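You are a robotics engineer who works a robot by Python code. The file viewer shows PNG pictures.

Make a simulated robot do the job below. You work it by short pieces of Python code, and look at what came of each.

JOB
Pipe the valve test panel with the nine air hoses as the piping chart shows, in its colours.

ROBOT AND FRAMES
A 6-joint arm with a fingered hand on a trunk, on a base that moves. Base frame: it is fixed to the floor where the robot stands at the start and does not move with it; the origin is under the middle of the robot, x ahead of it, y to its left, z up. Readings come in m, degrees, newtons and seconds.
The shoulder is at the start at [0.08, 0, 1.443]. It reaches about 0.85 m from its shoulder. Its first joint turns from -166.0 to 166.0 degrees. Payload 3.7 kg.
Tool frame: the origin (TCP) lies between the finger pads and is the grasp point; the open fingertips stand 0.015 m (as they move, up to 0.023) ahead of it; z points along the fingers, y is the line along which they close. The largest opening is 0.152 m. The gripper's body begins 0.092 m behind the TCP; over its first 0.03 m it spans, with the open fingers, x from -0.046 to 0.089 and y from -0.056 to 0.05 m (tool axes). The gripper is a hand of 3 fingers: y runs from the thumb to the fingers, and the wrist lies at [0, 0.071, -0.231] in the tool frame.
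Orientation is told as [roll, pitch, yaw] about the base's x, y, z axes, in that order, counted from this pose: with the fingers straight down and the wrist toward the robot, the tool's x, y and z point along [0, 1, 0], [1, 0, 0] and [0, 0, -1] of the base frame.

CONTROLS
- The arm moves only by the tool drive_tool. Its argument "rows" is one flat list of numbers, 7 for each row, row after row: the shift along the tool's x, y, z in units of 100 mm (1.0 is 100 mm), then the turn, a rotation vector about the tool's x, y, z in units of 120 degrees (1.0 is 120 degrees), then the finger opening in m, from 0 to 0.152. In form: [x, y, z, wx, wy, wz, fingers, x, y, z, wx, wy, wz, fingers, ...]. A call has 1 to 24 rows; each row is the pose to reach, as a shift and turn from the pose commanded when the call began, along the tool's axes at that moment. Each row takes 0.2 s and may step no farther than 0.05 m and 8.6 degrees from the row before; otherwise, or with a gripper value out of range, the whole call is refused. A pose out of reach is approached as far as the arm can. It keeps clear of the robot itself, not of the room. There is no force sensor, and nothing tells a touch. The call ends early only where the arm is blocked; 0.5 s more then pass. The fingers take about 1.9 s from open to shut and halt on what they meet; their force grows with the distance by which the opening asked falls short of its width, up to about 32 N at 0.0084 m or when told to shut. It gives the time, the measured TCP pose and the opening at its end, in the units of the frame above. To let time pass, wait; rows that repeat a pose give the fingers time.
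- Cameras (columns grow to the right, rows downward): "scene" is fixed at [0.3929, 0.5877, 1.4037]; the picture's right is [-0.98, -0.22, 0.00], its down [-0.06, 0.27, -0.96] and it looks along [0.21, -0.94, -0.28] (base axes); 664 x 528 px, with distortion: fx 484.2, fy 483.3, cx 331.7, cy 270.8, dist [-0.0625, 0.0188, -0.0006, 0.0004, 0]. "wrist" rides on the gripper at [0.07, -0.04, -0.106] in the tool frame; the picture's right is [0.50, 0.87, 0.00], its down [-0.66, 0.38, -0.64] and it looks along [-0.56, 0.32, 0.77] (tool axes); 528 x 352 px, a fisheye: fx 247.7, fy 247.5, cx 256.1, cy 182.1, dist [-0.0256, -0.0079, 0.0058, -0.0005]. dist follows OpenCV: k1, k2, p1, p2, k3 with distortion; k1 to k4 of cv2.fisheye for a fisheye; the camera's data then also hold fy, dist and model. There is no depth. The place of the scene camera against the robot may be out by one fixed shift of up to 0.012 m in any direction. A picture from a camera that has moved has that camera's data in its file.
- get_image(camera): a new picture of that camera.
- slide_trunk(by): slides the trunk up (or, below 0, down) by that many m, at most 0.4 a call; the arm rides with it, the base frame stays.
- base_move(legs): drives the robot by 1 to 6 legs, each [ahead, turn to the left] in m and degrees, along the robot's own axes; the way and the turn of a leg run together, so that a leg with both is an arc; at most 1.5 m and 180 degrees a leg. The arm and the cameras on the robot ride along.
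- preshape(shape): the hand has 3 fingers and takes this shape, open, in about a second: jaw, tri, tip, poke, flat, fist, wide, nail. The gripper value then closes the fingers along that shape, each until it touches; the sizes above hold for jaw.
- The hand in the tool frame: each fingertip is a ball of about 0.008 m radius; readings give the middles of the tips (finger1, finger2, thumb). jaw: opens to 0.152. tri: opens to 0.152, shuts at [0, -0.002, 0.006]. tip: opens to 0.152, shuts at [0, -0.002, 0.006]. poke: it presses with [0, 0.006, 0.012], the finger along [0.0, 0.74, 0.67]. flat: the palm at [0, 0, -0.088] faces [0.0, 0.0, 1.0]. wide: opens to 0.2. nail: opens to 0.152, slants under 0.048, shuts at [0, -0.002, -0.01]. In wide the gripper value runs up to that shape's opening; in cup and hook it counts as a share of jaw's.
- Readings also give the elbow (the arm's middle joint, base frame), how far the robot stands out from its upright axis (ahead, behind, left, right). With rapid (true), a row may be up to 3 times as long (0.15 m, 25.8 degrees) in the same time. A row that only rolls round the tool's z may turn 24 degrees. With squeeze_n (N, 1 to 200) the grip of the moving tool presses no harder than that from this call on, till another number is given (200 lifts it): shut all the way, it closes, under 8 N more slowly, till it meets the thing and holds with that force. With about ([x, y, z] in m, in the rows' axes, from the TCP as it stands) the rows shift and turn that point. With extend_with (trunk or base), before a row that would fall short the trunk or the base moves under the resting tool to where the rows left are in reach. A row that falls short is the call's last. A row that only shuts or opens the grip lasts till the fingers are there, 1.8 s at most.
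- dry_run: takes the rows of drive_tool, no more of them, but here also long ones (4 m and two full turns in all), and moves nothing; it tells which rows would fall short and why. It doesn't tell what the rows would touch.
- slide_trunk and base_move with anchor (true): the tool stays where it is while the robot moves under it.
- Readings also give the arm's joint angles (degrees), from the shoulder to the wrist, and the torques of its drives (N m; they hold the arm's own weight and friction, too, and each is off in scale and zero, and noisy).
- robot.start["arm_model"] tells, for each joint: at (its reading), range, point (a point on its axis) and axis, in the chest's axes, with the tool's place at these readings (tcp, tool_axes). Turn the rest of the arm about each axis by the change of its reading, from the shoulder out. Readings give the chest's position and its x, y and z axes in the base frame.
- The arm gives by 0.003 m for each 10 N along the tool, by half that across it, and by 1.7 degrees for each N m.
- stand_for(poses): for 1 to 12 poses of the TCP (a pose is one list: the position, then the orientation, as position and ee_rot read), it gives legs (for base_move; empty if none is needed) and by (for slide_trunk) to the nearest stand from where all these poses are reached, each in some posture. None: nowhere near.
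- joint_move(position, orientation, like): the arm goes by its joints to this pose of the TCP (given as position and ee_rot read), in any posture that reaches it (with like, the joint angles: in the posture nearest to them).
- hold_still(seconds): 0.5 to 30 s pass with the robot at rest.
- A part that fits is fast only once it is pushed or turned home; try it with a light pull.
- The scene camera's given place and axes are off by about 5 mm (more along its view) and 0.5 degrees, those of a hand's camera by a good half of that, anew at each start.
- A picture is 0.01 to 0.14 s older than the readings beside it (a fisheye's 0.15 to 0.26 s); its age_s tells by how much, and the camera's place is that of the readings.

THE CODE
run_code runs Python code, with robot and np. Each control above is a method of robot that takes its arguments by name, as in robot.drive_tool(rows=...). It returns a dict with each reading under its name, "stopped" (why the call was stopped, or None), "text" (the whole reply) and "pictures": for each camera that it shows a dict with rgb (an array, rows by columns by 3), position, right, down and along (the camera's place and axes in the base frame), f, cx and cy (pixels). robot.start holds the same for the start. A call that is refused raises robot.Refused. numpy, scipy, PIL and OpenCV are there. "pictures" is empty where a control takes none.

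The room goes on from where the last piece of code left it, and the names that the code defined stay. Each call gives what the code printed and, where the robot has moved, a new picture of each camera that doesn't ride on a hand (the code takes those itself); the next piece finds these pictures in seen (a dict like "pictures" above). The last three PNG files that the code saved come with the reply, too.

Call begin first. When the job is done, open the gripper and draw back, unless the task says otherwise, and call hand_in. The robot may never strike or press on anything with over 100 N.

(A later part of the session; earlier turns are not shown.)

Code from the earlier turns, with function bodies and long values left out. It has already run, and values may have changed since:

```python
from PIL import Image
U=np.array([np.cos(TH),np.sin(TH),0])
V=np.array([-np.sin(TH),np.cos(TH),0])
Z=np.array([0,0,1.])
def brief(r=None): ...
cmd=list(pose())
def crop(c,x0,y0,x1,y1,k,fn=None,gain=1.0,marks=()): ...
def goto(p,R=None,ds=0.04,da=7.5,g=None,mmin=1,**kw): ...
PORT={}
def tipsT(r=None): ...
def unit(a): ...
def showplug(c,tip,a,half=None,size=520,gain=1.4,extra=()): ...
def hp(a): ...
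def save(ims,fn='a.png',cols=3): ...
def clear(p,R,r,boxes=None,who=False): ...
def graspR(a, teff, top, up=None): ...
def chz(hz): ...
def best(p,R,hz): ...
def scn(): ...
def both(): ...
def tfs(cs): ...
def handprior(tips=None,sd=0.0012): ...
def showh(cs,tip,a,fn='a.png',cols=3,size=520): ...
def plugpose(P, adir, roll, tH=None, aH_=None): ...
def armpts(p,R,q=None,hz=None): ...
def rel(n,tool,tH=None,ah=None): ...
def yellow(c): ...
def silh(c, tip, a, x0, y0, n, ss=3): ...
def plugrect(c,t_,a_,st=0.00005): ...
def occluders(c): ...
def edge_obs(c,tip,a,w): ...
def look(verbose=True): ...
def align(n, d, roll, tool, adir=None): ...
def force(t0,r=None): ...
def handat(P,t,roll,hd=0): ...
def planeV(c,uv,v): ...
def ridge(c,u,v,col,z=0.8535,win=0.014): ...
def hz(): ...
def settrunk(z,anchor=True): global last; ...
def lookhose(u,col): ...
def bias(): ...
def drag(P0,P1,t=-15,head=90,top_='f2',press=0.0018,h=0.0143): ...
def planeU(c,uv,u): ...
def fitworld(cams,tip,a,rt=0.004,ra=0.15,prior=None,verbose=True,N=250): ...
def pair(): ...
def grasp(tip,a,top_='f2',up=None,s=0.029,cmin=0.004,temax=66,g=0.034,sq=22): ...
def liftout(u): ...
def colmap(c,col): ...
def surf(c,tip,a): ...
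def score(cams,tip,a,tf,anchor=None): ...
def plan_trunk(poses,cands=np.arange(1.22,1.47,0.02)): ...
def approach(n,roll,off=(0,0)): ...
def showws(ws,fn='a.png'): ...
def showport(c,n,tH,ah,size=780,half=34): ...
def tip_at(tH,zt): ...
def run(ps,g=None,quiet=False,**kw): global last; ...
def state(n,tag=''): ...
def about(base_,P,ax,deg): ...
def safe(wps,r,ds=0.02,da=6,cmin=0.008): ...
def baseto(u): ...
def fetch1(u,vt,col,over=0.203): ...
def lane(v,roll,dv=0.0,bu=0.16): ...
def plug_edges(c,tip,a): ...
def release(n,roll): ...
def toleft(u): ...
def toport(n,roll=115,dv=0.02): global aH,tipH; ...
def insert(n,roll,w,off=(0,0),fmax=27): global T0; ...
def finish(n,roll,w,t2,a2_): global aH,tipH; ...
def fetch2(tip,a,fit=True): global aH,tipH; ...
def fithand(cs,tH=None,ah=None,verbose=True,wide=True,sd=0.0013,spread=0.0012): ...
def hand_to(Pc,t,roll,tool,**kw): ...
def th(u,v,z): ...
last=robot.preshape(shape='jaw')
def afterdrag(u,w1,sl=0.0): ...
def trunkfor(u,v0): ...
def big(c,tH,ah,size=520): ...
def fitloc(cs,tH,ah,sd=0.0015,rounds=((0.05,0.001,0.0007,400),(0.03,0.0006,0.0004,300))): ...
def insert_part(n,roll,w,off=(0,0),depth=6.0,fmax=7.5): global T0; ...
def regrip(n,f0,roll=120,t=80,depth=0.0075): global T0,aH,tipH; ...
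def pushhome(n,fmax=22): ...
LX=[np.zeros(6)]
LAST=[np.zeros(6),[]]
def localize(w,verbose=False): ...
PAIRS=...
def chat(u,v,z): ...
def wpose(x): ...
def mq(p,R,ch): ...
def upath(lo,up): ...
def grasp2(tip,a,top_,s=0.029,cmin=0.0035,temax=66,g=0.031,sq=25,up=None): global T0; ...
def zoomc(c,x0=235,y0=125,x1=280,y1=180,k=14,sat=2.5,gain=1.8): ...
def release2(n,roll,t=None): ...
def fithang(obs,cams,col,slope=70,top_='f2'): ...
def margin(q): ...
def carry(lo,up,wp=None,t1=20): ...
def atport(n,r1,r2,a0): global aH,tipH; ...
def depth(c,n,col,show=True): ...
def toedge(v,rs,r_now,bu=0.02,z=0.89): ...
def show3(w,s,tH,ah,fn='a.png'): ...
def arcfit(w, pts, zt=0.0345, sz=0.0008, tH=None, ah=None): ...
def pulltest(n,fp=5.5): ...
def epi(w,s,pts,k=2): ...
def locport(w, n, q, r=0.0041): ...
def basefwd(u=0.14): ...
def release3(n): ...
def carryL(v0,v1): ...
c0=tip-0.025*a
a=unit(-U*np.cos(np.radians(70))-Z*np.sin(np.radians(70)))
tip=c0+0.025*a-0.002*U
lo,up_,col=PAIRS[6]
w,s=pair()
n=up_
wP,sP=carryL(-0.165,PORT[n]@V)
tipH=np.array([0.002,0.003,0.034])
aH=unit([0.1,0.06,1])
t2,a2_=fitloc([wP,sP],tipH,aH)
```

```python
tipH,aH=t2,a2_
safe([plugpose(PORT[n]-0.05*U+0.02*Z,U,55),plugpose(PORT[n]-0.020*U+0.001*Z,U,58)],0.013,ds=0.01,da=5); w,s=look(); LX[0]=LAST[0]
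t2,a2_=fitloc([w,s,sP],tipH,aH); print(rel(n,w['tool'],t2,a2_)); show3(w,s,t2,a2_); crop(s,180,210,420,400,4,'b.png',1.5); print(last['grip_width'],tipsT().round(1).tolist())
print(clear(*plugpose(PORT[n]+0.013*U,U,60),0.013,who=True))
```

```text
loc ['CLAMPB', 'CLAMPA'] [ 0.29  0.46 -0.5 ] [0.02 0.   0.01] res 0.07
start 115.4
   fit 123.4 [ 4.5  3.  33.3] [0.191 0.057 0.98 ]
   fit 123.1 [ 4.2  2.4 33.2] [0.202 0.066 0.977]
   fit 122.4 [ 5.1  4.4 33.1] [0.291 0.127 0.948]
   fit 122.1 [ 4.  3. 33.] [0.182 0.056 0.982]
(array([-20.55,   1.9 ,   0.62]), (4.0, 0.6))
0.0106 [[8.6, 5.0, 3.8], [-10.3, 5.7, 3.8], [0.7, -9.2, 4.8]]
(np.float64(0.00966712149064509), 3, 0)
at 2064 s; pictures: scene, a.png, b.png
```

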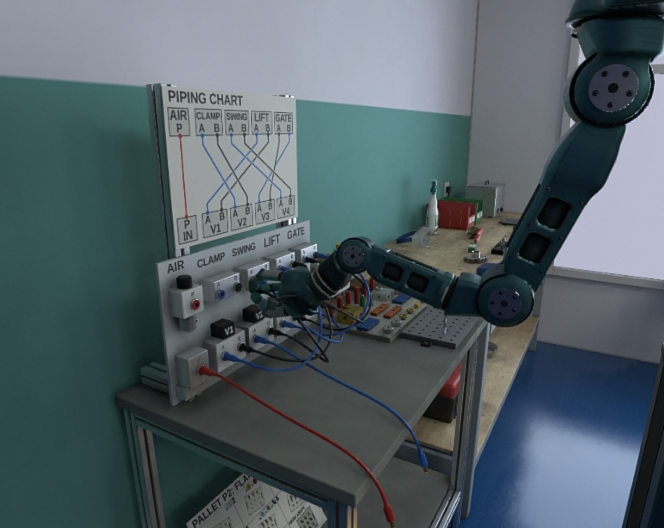

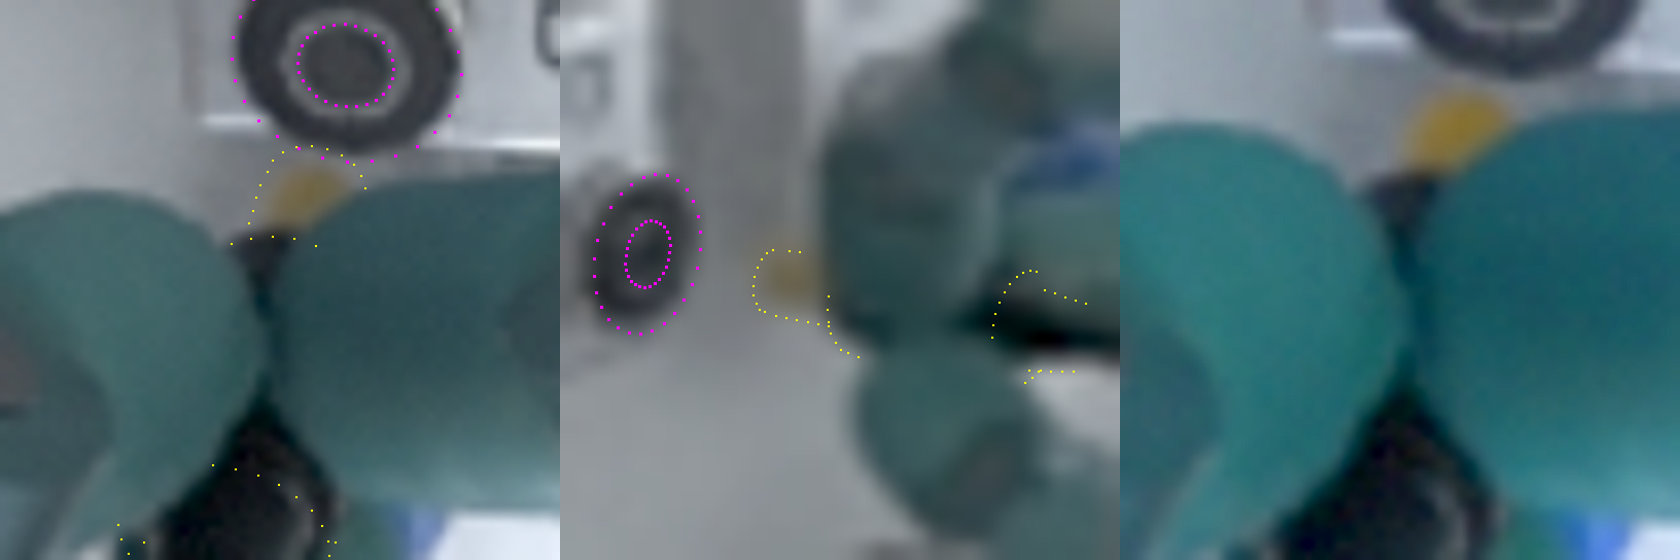

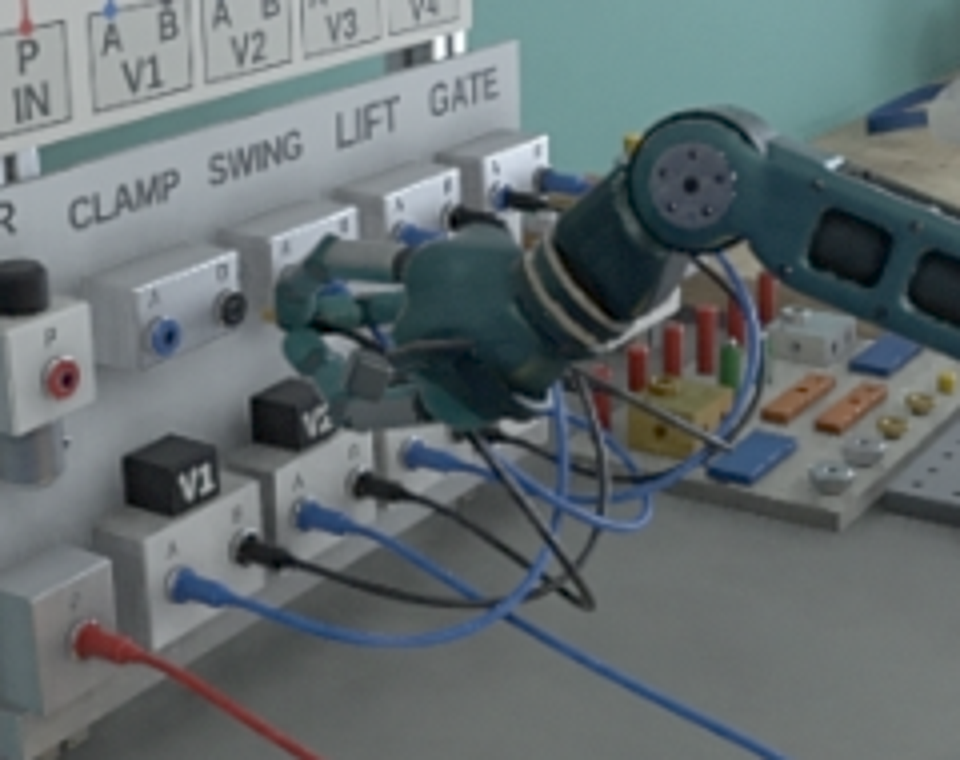

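```python
t3,a3=arcfit(w,[(345,90),(305,170),(250,425)],0.0335,tH=t2,ah=a2_); show3(w,s,t3,a3); print(rel(n,w['tool'],t3,a3))
save([big(c,t3,a3,560) for c in(wP,sP,w)],'b.png')
```

```text
arcfit [ 2.2  4.1 33.7] [0.113 0.113 0.987] [ 0.3 -1.2  0.3 -1.   1.3  1.5 -2.  -0.5  0.8] axis at grip [-1.1  0.8] tips [-0.3  0.5]
(array([-20.35,  -0.63,  -0.06]), (-2.5, -1.5))
at 2064 s; pictures: a.png, b.png
```

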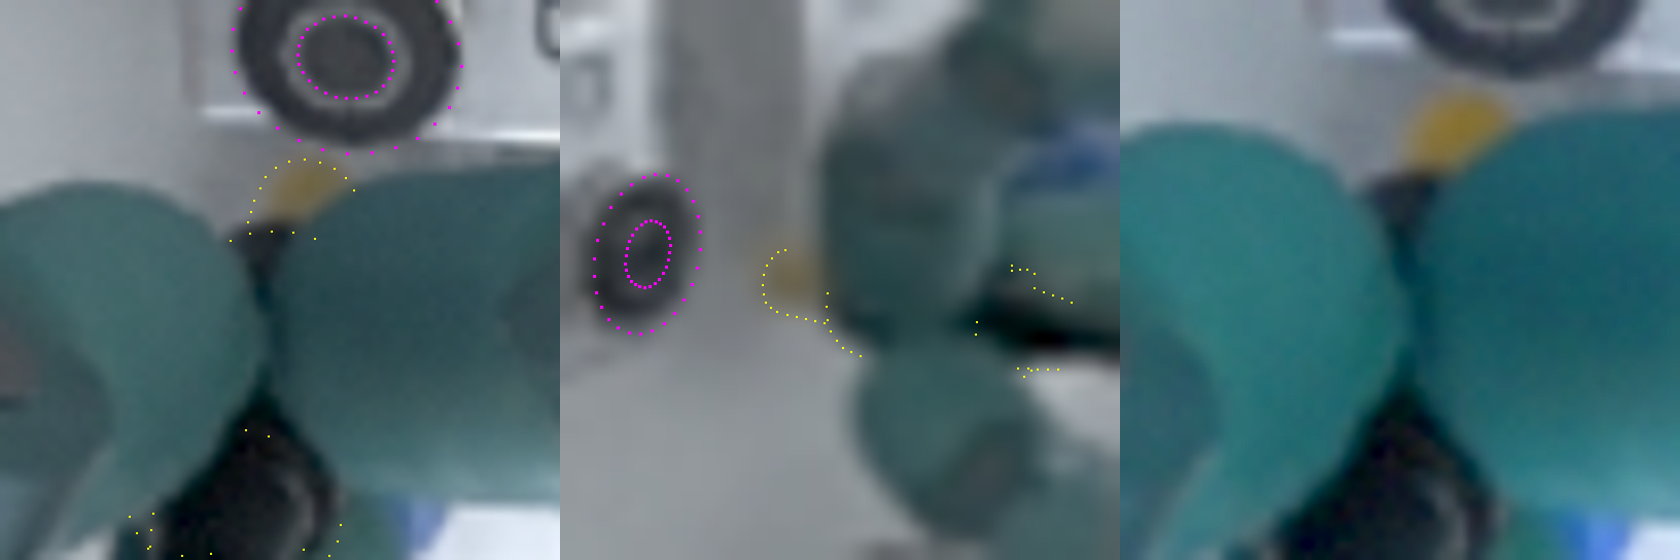

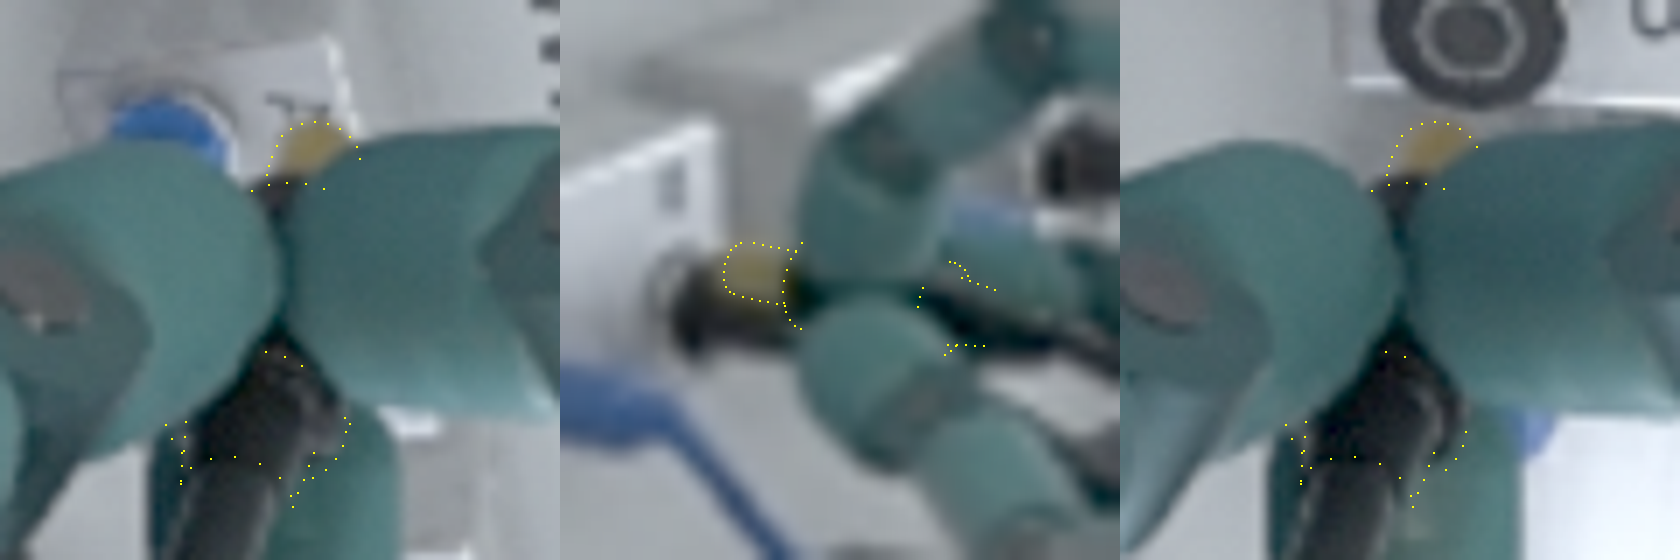

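```python
tipH=t3+np.array([0.0002,0.0002,0]); aH=unit([0.125,0.105,0.987])
ws,log=insert(n,62,w); showws(ws); print(tipsT().round(1).tolist())
if log[-1][0]>11 and log[-1][1]>18 and pulltest(n): w,s=release3(n); print(depth(w,n,'k'))
```

```text
at -4 (array([-4.26, -0.42, -0.71]), (-0.1, -0.2))
[(0.7, 3), (2.0, 4), (1.5, 4), (3.4, 5), (6.6, 7), (7.8, 9), (8.0, 10), (8.7, 13), (9.4, 17), (12.8, 12), (12.5, 14), (12.7, 16), (15.1, 22)] last [15.14  0.16  0.22] [22.1 -0.4 -4.2] 0.0119
[[8.6, 4.8, 2.9], [-11.6, 6.7, 3.5], [0.1, -9.2, 3.7]]
   rest [14.61  0.09  0.27] (-0.1, -0.0) F [ 6.9 -1.  -2.1] 0.0118
   pull [13.77  0.25  0.35] (-0.1, 0.1) F [ 2.4 -1.3 -2. ] 0.0118
   pull [13.47  0.23  0.33] (-0.0, 0.2) F [-0.4 -1.9 -3. ] 0.0119
   pull [13.09  0.3   0.35] (0.0, 0.3) F [-3.1 -1.4 -2.8] 0.0118
   pull [12.26  0.36  0.45] (0.0, 0.3) F [-8.6 -1.7 -2. ] 0.0114
   repush [13.87  0.59  0.74] (0.0, 0.1) F [17.9 -1.1 -4. ] 0.0115
HOLDS
(np.float64(14.5), np.float64(62.7))
at 2098 s; pictures: scene, a.png, c.png, b.png
```

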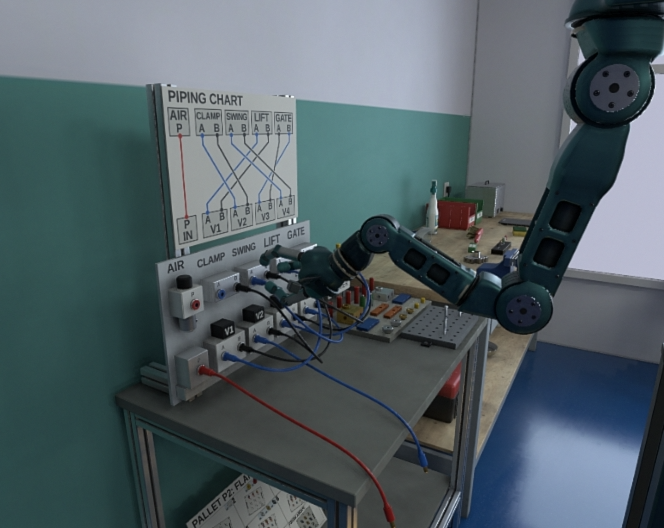

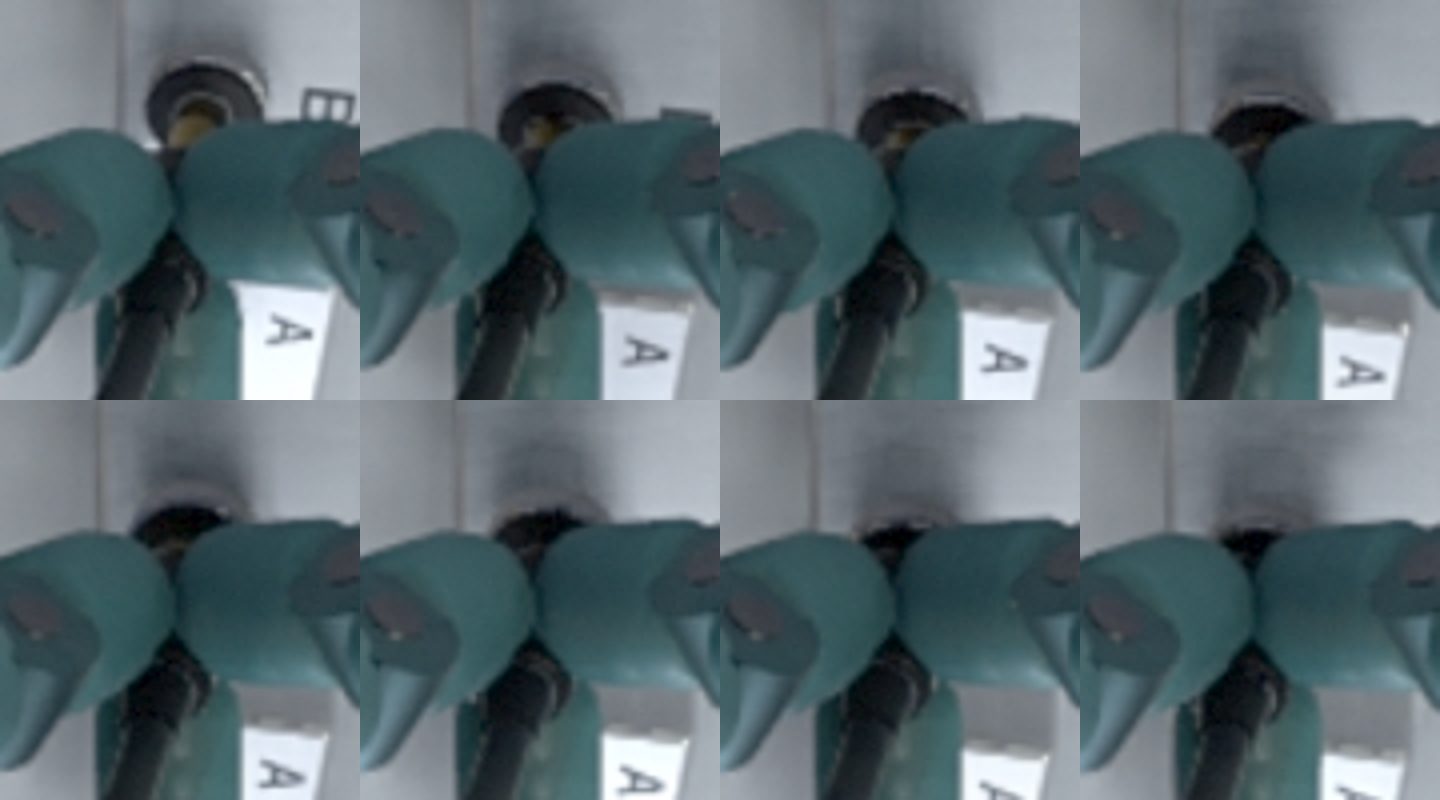

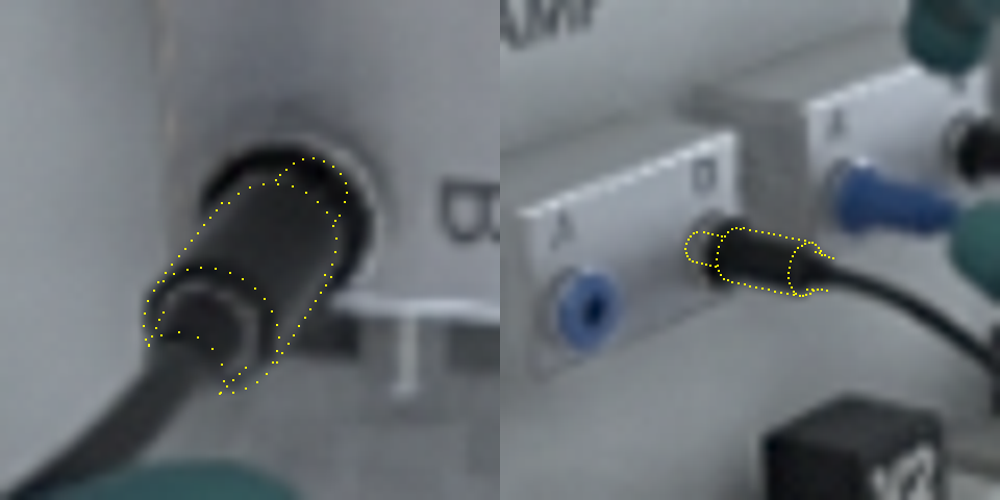

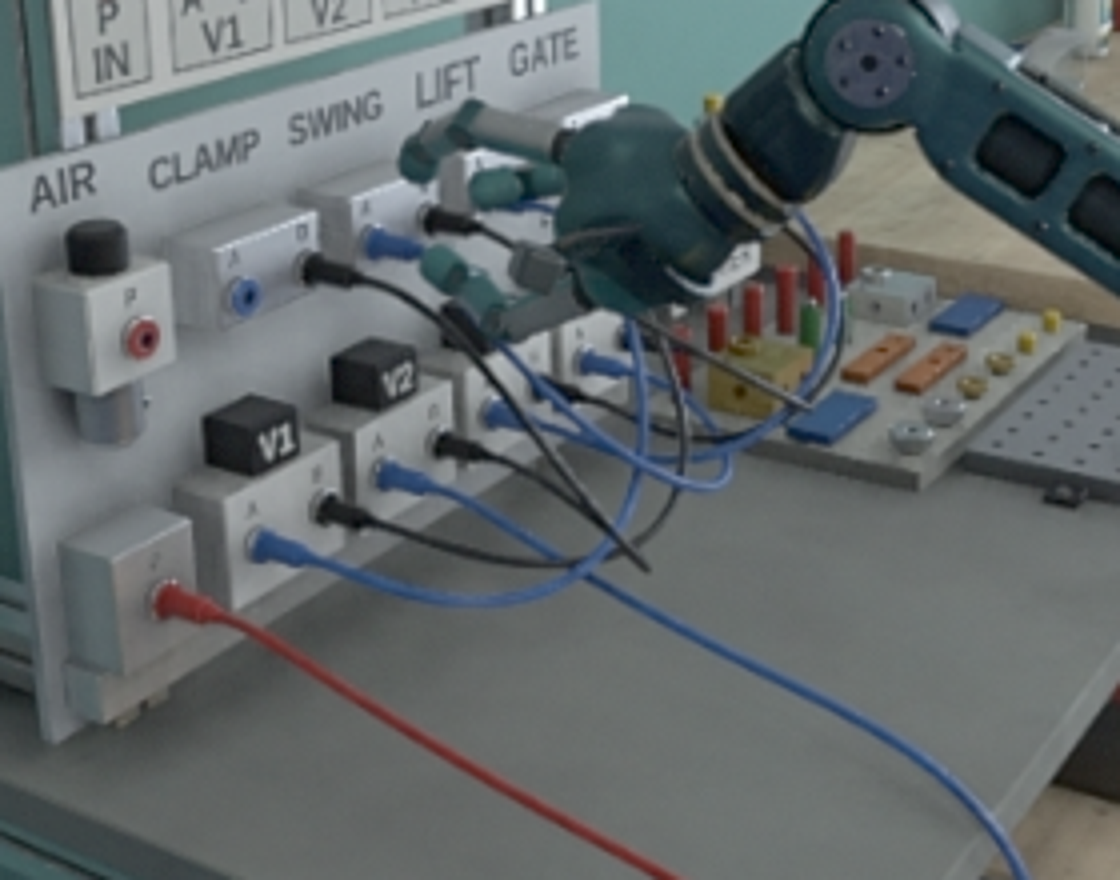

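```python
safe([handat(PORT[n]-0.11*U+0.075*Z,78,80)],0.027)
w,s=toedge(-0.09,210,72,bu=0.03); brief()
Image.fromarray(w['rgb']).resize((1056,704)).save('b.png'); crop(s,385,410,465,500,9,'a.png',1.7)
```

```text
base T [ 0.0281 -0.152   0.    ] -16.7 None
t 2102.1 stop None T [ 0.6321 -0.0754  1.1504] rpy [-44.3, -67.1, 29.1] g 0.0394 q [-16.5, 12.6, 0.0, 117.3, -20.2, -98.3, -0.8]
t 2107.1 stop None T [ 0.4371 -0.0881  0.8962] rpy [-7.0, 4.4, 102.3] g 0.0394 q [-24.9, -2.1, 0.0, 98.9, -43.6, -86.7, -93.3]
at 2107 s; pictures: scene, b.png, a.png
```

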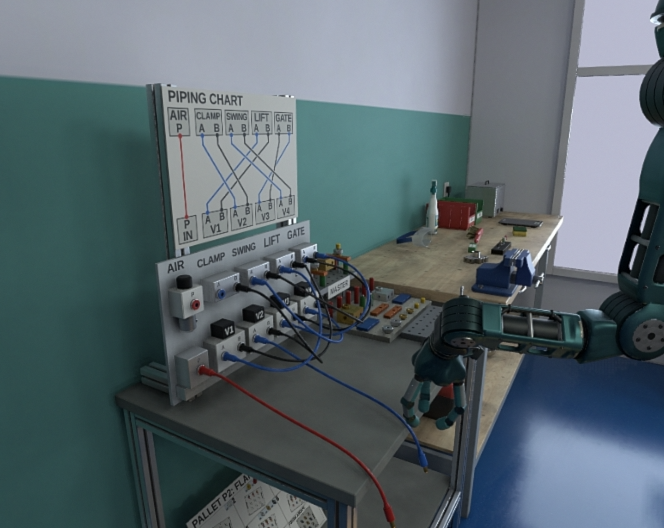

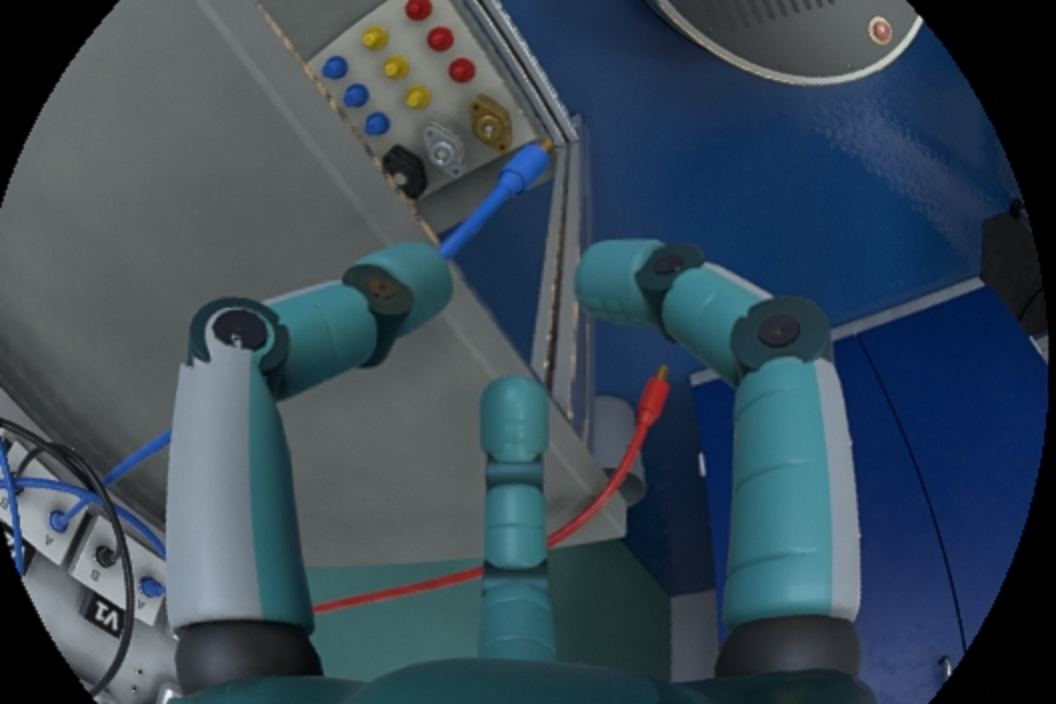

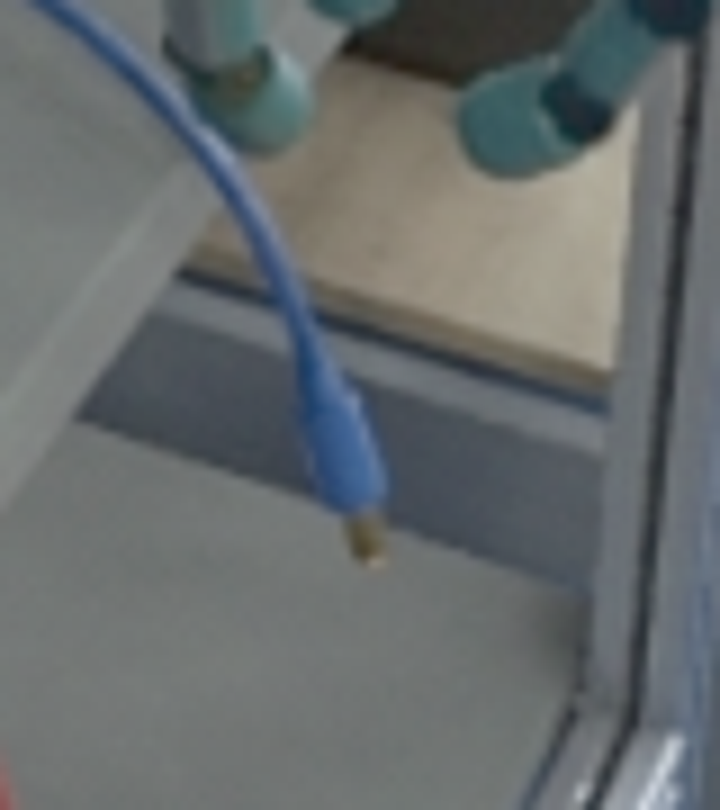

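```python
tip,a=fithang([(s,(385+342/9-0.5,410+452/9-0.5)),(w,(524/2-0.25,168/2-0.25))],[w,s],'b',69,'f1')
save([showplug(c,tip,a) for c in(w,s)],'c.png')
assert abs(hp(a)[1]+68)<5 and abs(a@V)<0.08
c0=tip-0.025*a; a=unit(-U*np.cos(np.radians(69))-Z*np.sin(np.radians(69))+(a@V)*V); tip=c0+0.025*a-0.002*U
lo,up_,col=PAIRS[7]; print(lo,up_)
ws=grasp2(tip,a,'f1',temax=72,s=0.028,g=0.029,cmin=0.003)
goto(cmd[0]+0.075*Z,ds=0.008,quiet=True); w,s=pair(); print(last['grip_width'],tipsT().round(1).tolist()); brief()
```

```text
sleeve [ 0.4415 -0.0989  0.7875] [0.26, 0.56]
   fit 193.8 [ 0.4319 -0.0982  0.7653] (174.5, -67.2) {'n': [89, 84], 'rms': 0.4833450959100896}
   fit 193.4 [ 0.4318 -0.0985  0.7652] (176.5, -67.1) {'n': [88, 84], 'rms': 0.4693770041860568}
   fit 193.0 [ 0.4319 -0.0982  0.7653] (175.2, -67.2) {'n': [89, 83], 'rms': 0.4585258611720835}
52 (np.float64(0.007071045308382578), 0, 31) [-23, -3, 77, -50, -64, -71]
58 (np.float64(0.002461589461595814), 0, 34) [-21, 0, 75, -45, -67, -79]
64 (np.float64(-0.0019191679460643825), 0, 34) [-19, 4, 73, -41, -70, -86]
70 (np.float64(-0.006016918070287137), 0, 34) [-18, 8, 68, -38, -73, -91]
V2A CLAMPA
teff 62 clear 0.0034 [-21, 1, 75, -44, -68, -82]
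at [ 1.   0.2 -0. ] F [ 0.2 -0.1  0.3]
g 0.0129 [[9.4, 5.6, 5.3], [-9.6, 5.6, 5.6], [1.0, -11.8, 5.4]]
0.0129 [[9.4, 5.6, 5.3], [-9.6, 5.6, 5.6], [1.0, -11.8, 5.4]]
t 2118.1 stop None T [ 0.4402 -0.0996  0.8732] rpy [-7.0, 1.5, 102.4] g 0.0129 q [-20.7, -1.9, 0.0, 94.7, -40.4, -81.1, -93.8]
at 2118 s; pictures: scene, c.png, a.png
```

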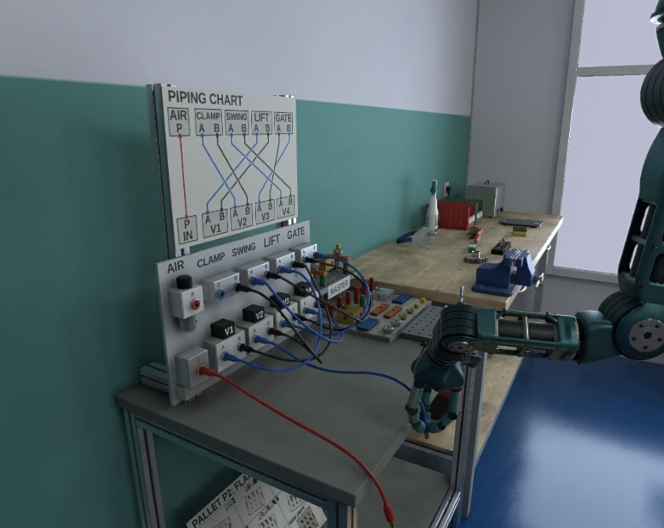

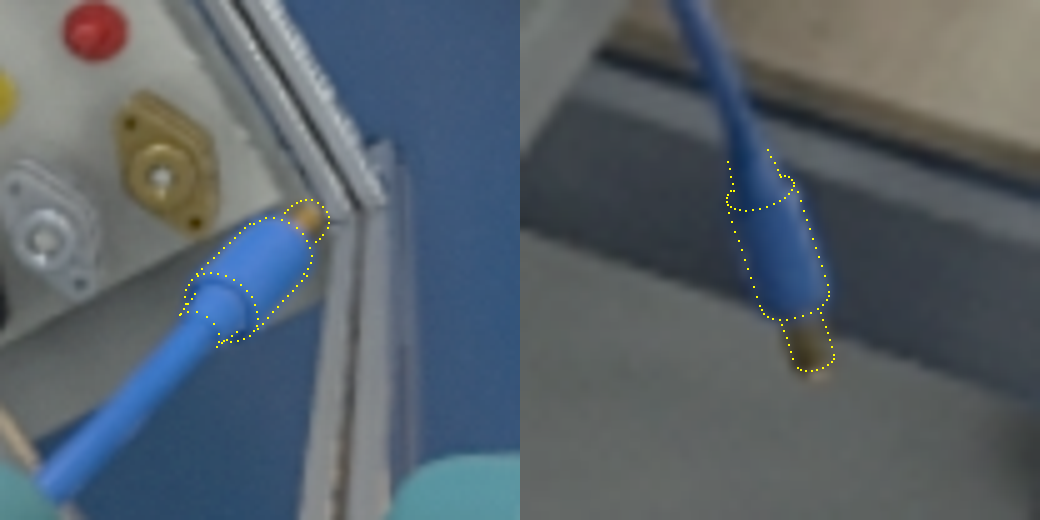

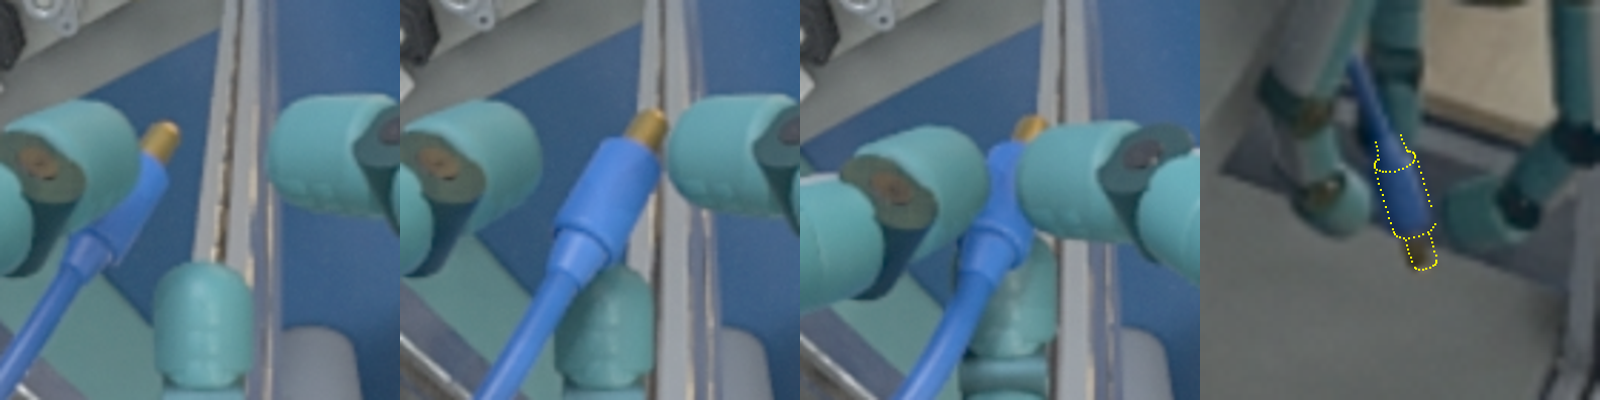

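```python
n=up_; wP,sP=carryL(-0.105,PORT[n]@V)
tipH=np.array([0.004,0.003,0.035]); aH=unit([0.15,0.1,1])
t2,a2_=fitloc([wP,sP],tipH,aH); save([big(c,t2,a2_,560) for c in(wP,sP)]+[np.array(Image.fromarray(zoomc(wP,230,125,285,180,10,2.0)).resize((560,560)))],'a.png')
```

```text
base T [ 0.1424 -0.1483  0.    ] -16.7 None
t 2130.4 stop None T [ 0.6737 -0.0164  1.1167] rpy [17.6, -74.0, -35.4] g 0.0128 q [-26.8, 1.2, 0.0, 123.7, -12.3, -91.8, 26.0]
drift [-0.5477  0.936   0.1471]
   loc ['CLAMPA', 'AIR'] [-0.41 -0.47 -0.99] [-0.02  0.03 -0.01] res 0.05
0.0128 [[9.4, 5.6, 5.3], [-9.6, 5.6, 5.6], [0.2, -12.0, 4.3]]
start 76.7
   fit 129.1 [ 5.4  4.2 32.6] [0.177 0.143 0.974]
   fit 129.0 [ 5.4  4.2 32.5] [0.176 0.143 0.974]
   fit 129.0 [ 5.4  4.2 32.5] [0.176 0.143 0.974]
   fit 123.6 [ 5.5  4.1 32.4] [0.219 0.132 0.967]
at 2133 s; pictures: scene, b.png, a.png
```

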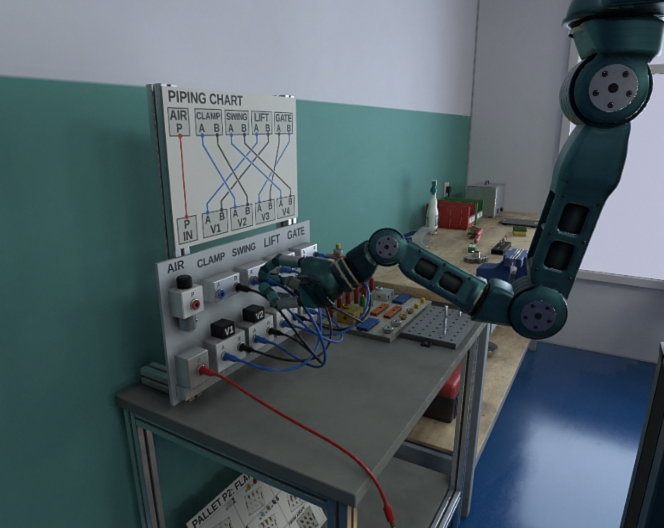

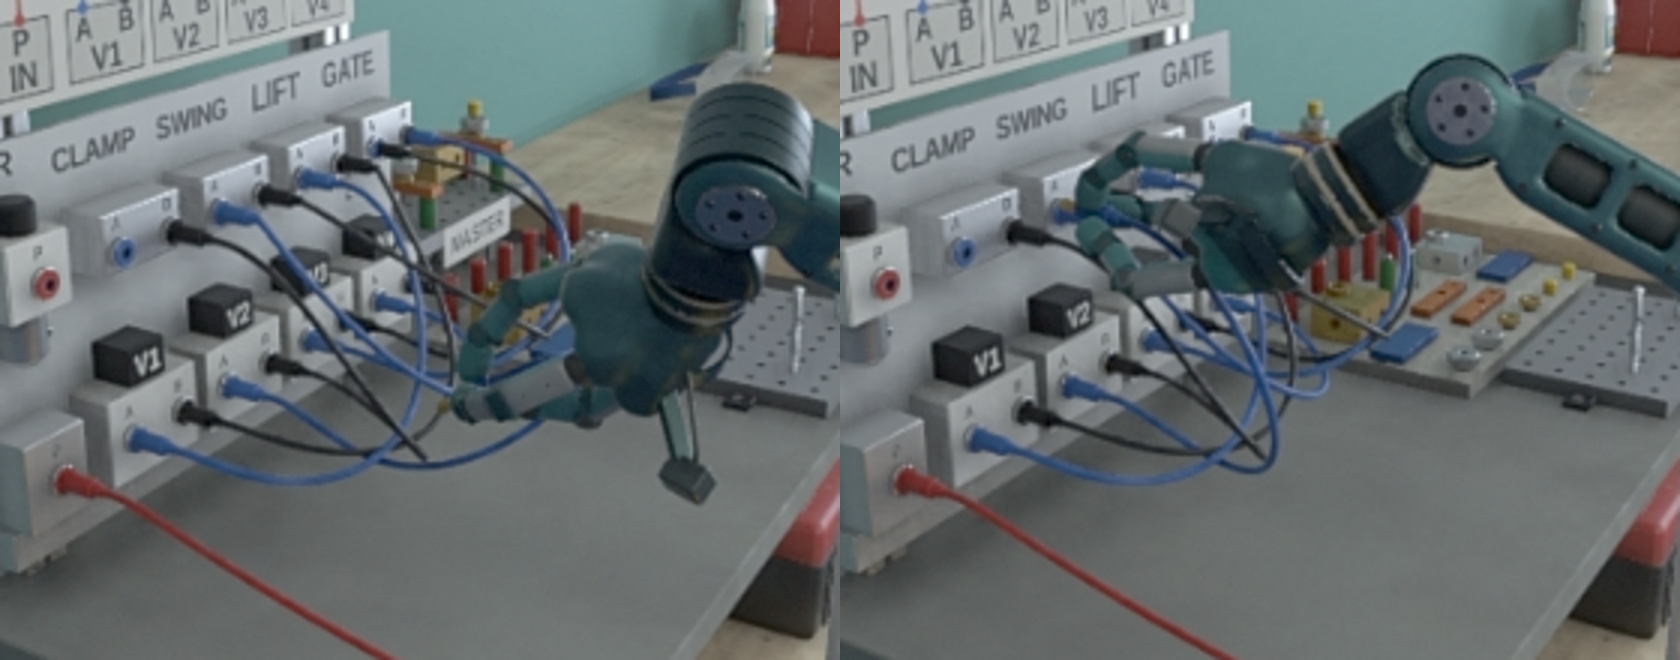

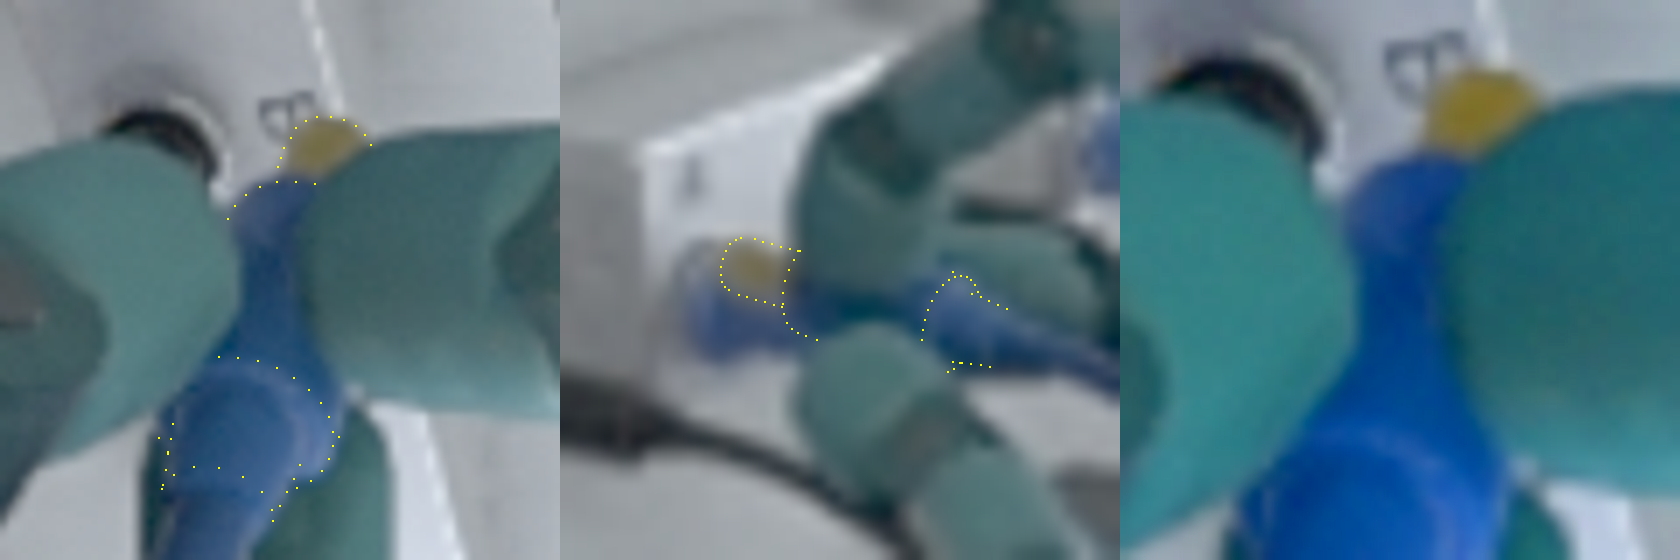

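```python
tipH,aH=t2+np.array([-0.0003,0.0001,0.0004]),unit([0.155,0.145,0.977])
safe([plugpose(PORT[n]-0.05*U+0.02*Z,U,55),plugpose(PORT[n]-0.020*U+0.001*Z,U,60)],0.013,ds=0.01,da=5); w,s=look(); LX[0]=LAST[0]
t2,a2_=fitloc([w,s,sP],tipH,aH); print(rel(n,w['tool'],t2,a2_)); show3(w,s,tipH,aH); crop(s,170,210,410,400,4,'b.png',1.5); print(last['grip_width'],tipsT().round(1).tolist())
print(clear(*plugpose(PORT[n]+0.013*U,U,60),0.013,who=True))
```

```text
loc ['CLAMPA'] [-0.26 -0.36 -0.26] [ 0.    0.   -0.01] res 0.02
start 164.9
   fit 184.9 [ 5.4  4.2 32.6] [0.182 0.131 0.975]
   fit 184.7 [ 5.4  4.2 32.5] [0.182 0.132 0.974]
   fit 183.5 [ 5.3  4.3 32.7] [0.182 0.13  0.975]
   fit 183.5 [ 5.5  4.2 32.5] [0.185 0.135 0.973]
(array([-20.66,  -1.23,   0.9 ]), (1.4, 0.1))
0.0128 [[9.4, 5.6, 5.3], [-9.6, 5.6, 5.6], [0.2, -12.0, 4.3]]
(np.float64(0.008498732615319258), 3, 6)
at 2136 s; pictures: scene, a.png, b.png
```

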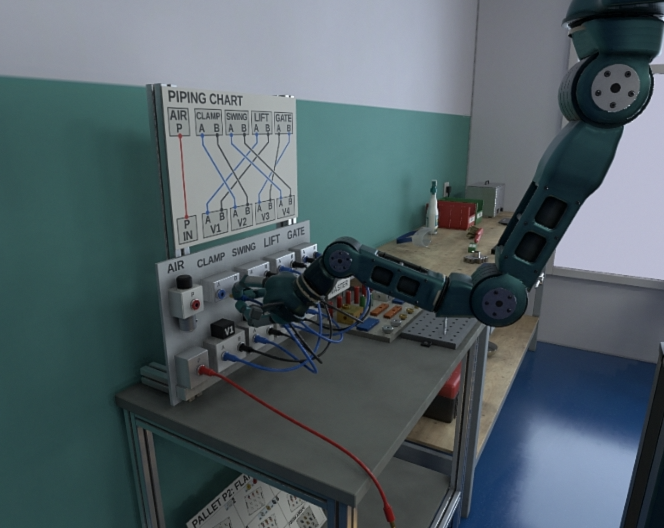

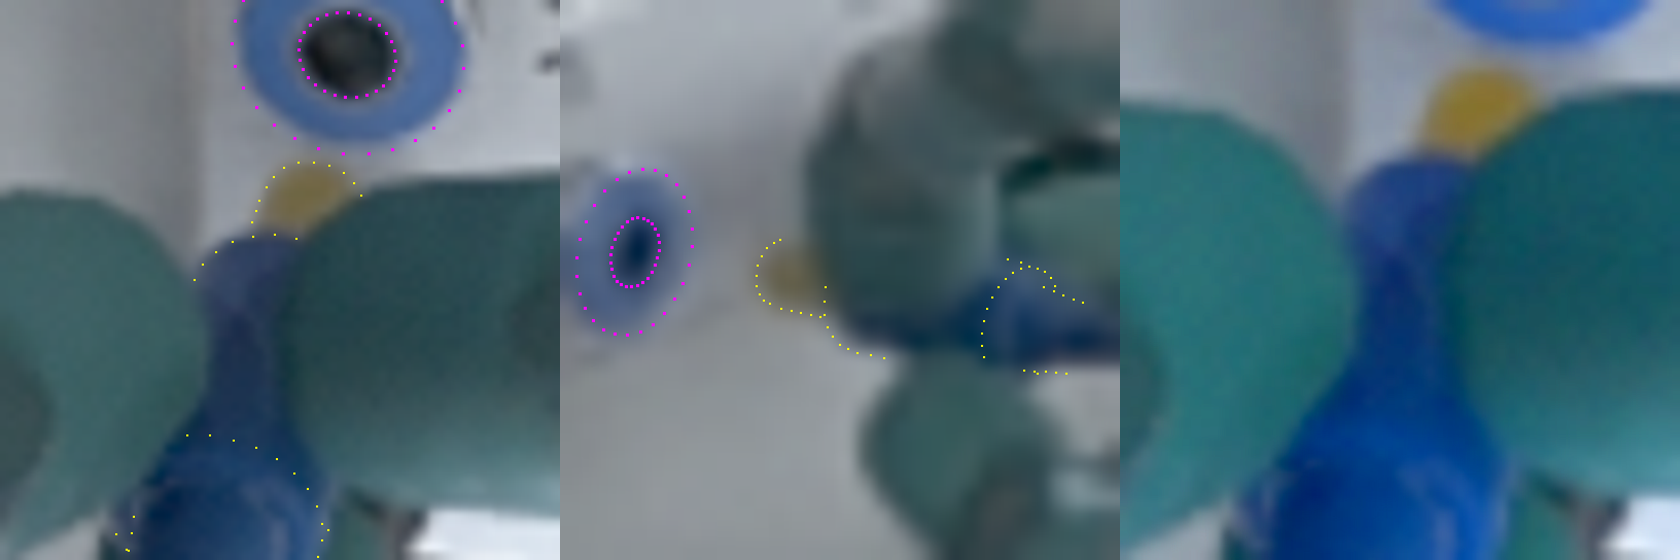

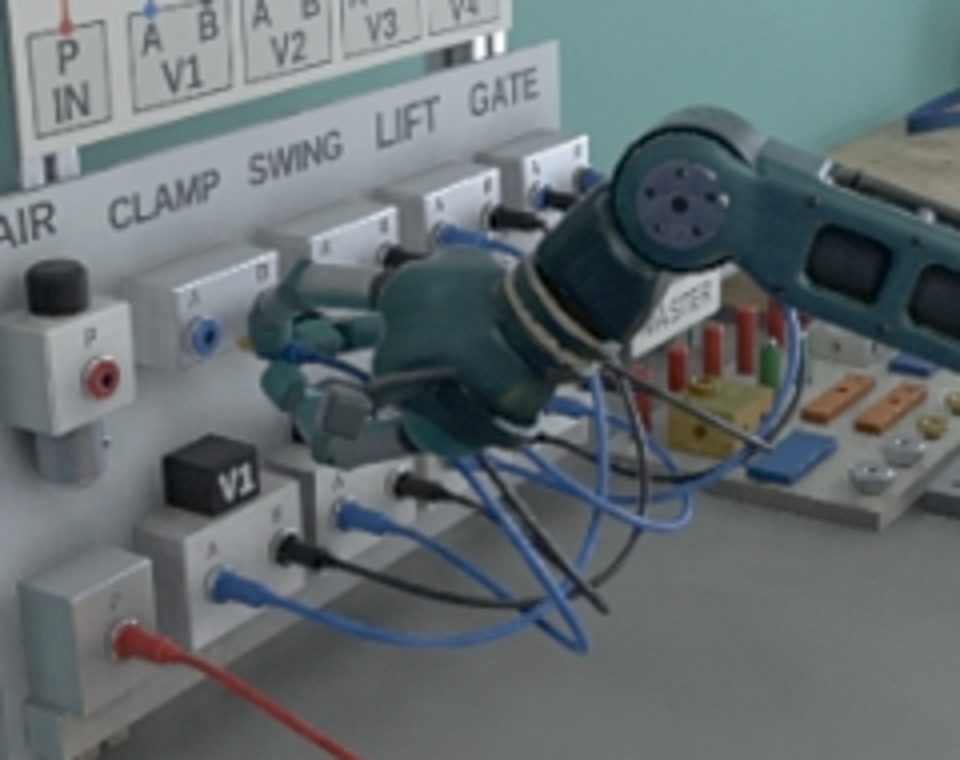

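```python
tipH=0.5*(tipH+t2); aH=unit(aH+a2_)
ws,log=insert(n,62,w); showws(ws); print(tipsT().round(1).tolist())
if log[-1][0]>11 and log[-1][1]>18 and pulltest(n): w,s=release3(n); print(depth(w,n,'b'))
```

```text
at -4 (array([-4.56, -0.32,  0.01]), (0.0, 0.3))
[(0.0, 1), (1.1, 1), (2.6, 4), (3.2, 6), (5.8, 4), (7.0, 8), (7.6, 9), (8.2, 11), (9.2, 13), (10.6, 14), (12.8, 13), (13.0, 18), (15.1, 21)] last [15.07  1.03  0.01] [21.4  0.4 -1.7] 0.0133
[[9.5, 5.1, 3.8], [-9.6, 5.6, 5.6], [-0.1, -11.2, 3.4]]
   rest [13.11  1.22  0.37] (0.0, 0.3) F [ 4.5 -0.6  0.5] 0.0132
   pull [13.38  1.08  0.29] (-0.0, 0.3) F [-0.5 -1.   0. ] 0.0134
   pull [13.2   0.97  0.28] (-0.0, 0.3) F [-2.2 -0.4 -0.8] 0.0133
   pull [12.96  0.85  0.17] (0.0, 0.4) F [-6.3 -0.8 -0.3] 0.0129
   repush [13.98  1.16  0.17] (0.1, 0.1) F [17.6 -0.  -1.9] 0.0131
HOLDS
(np.float64(12.5), np.float64(60.9))
at 2169 s; pictures: scene, a.png, c.png, b.png
```

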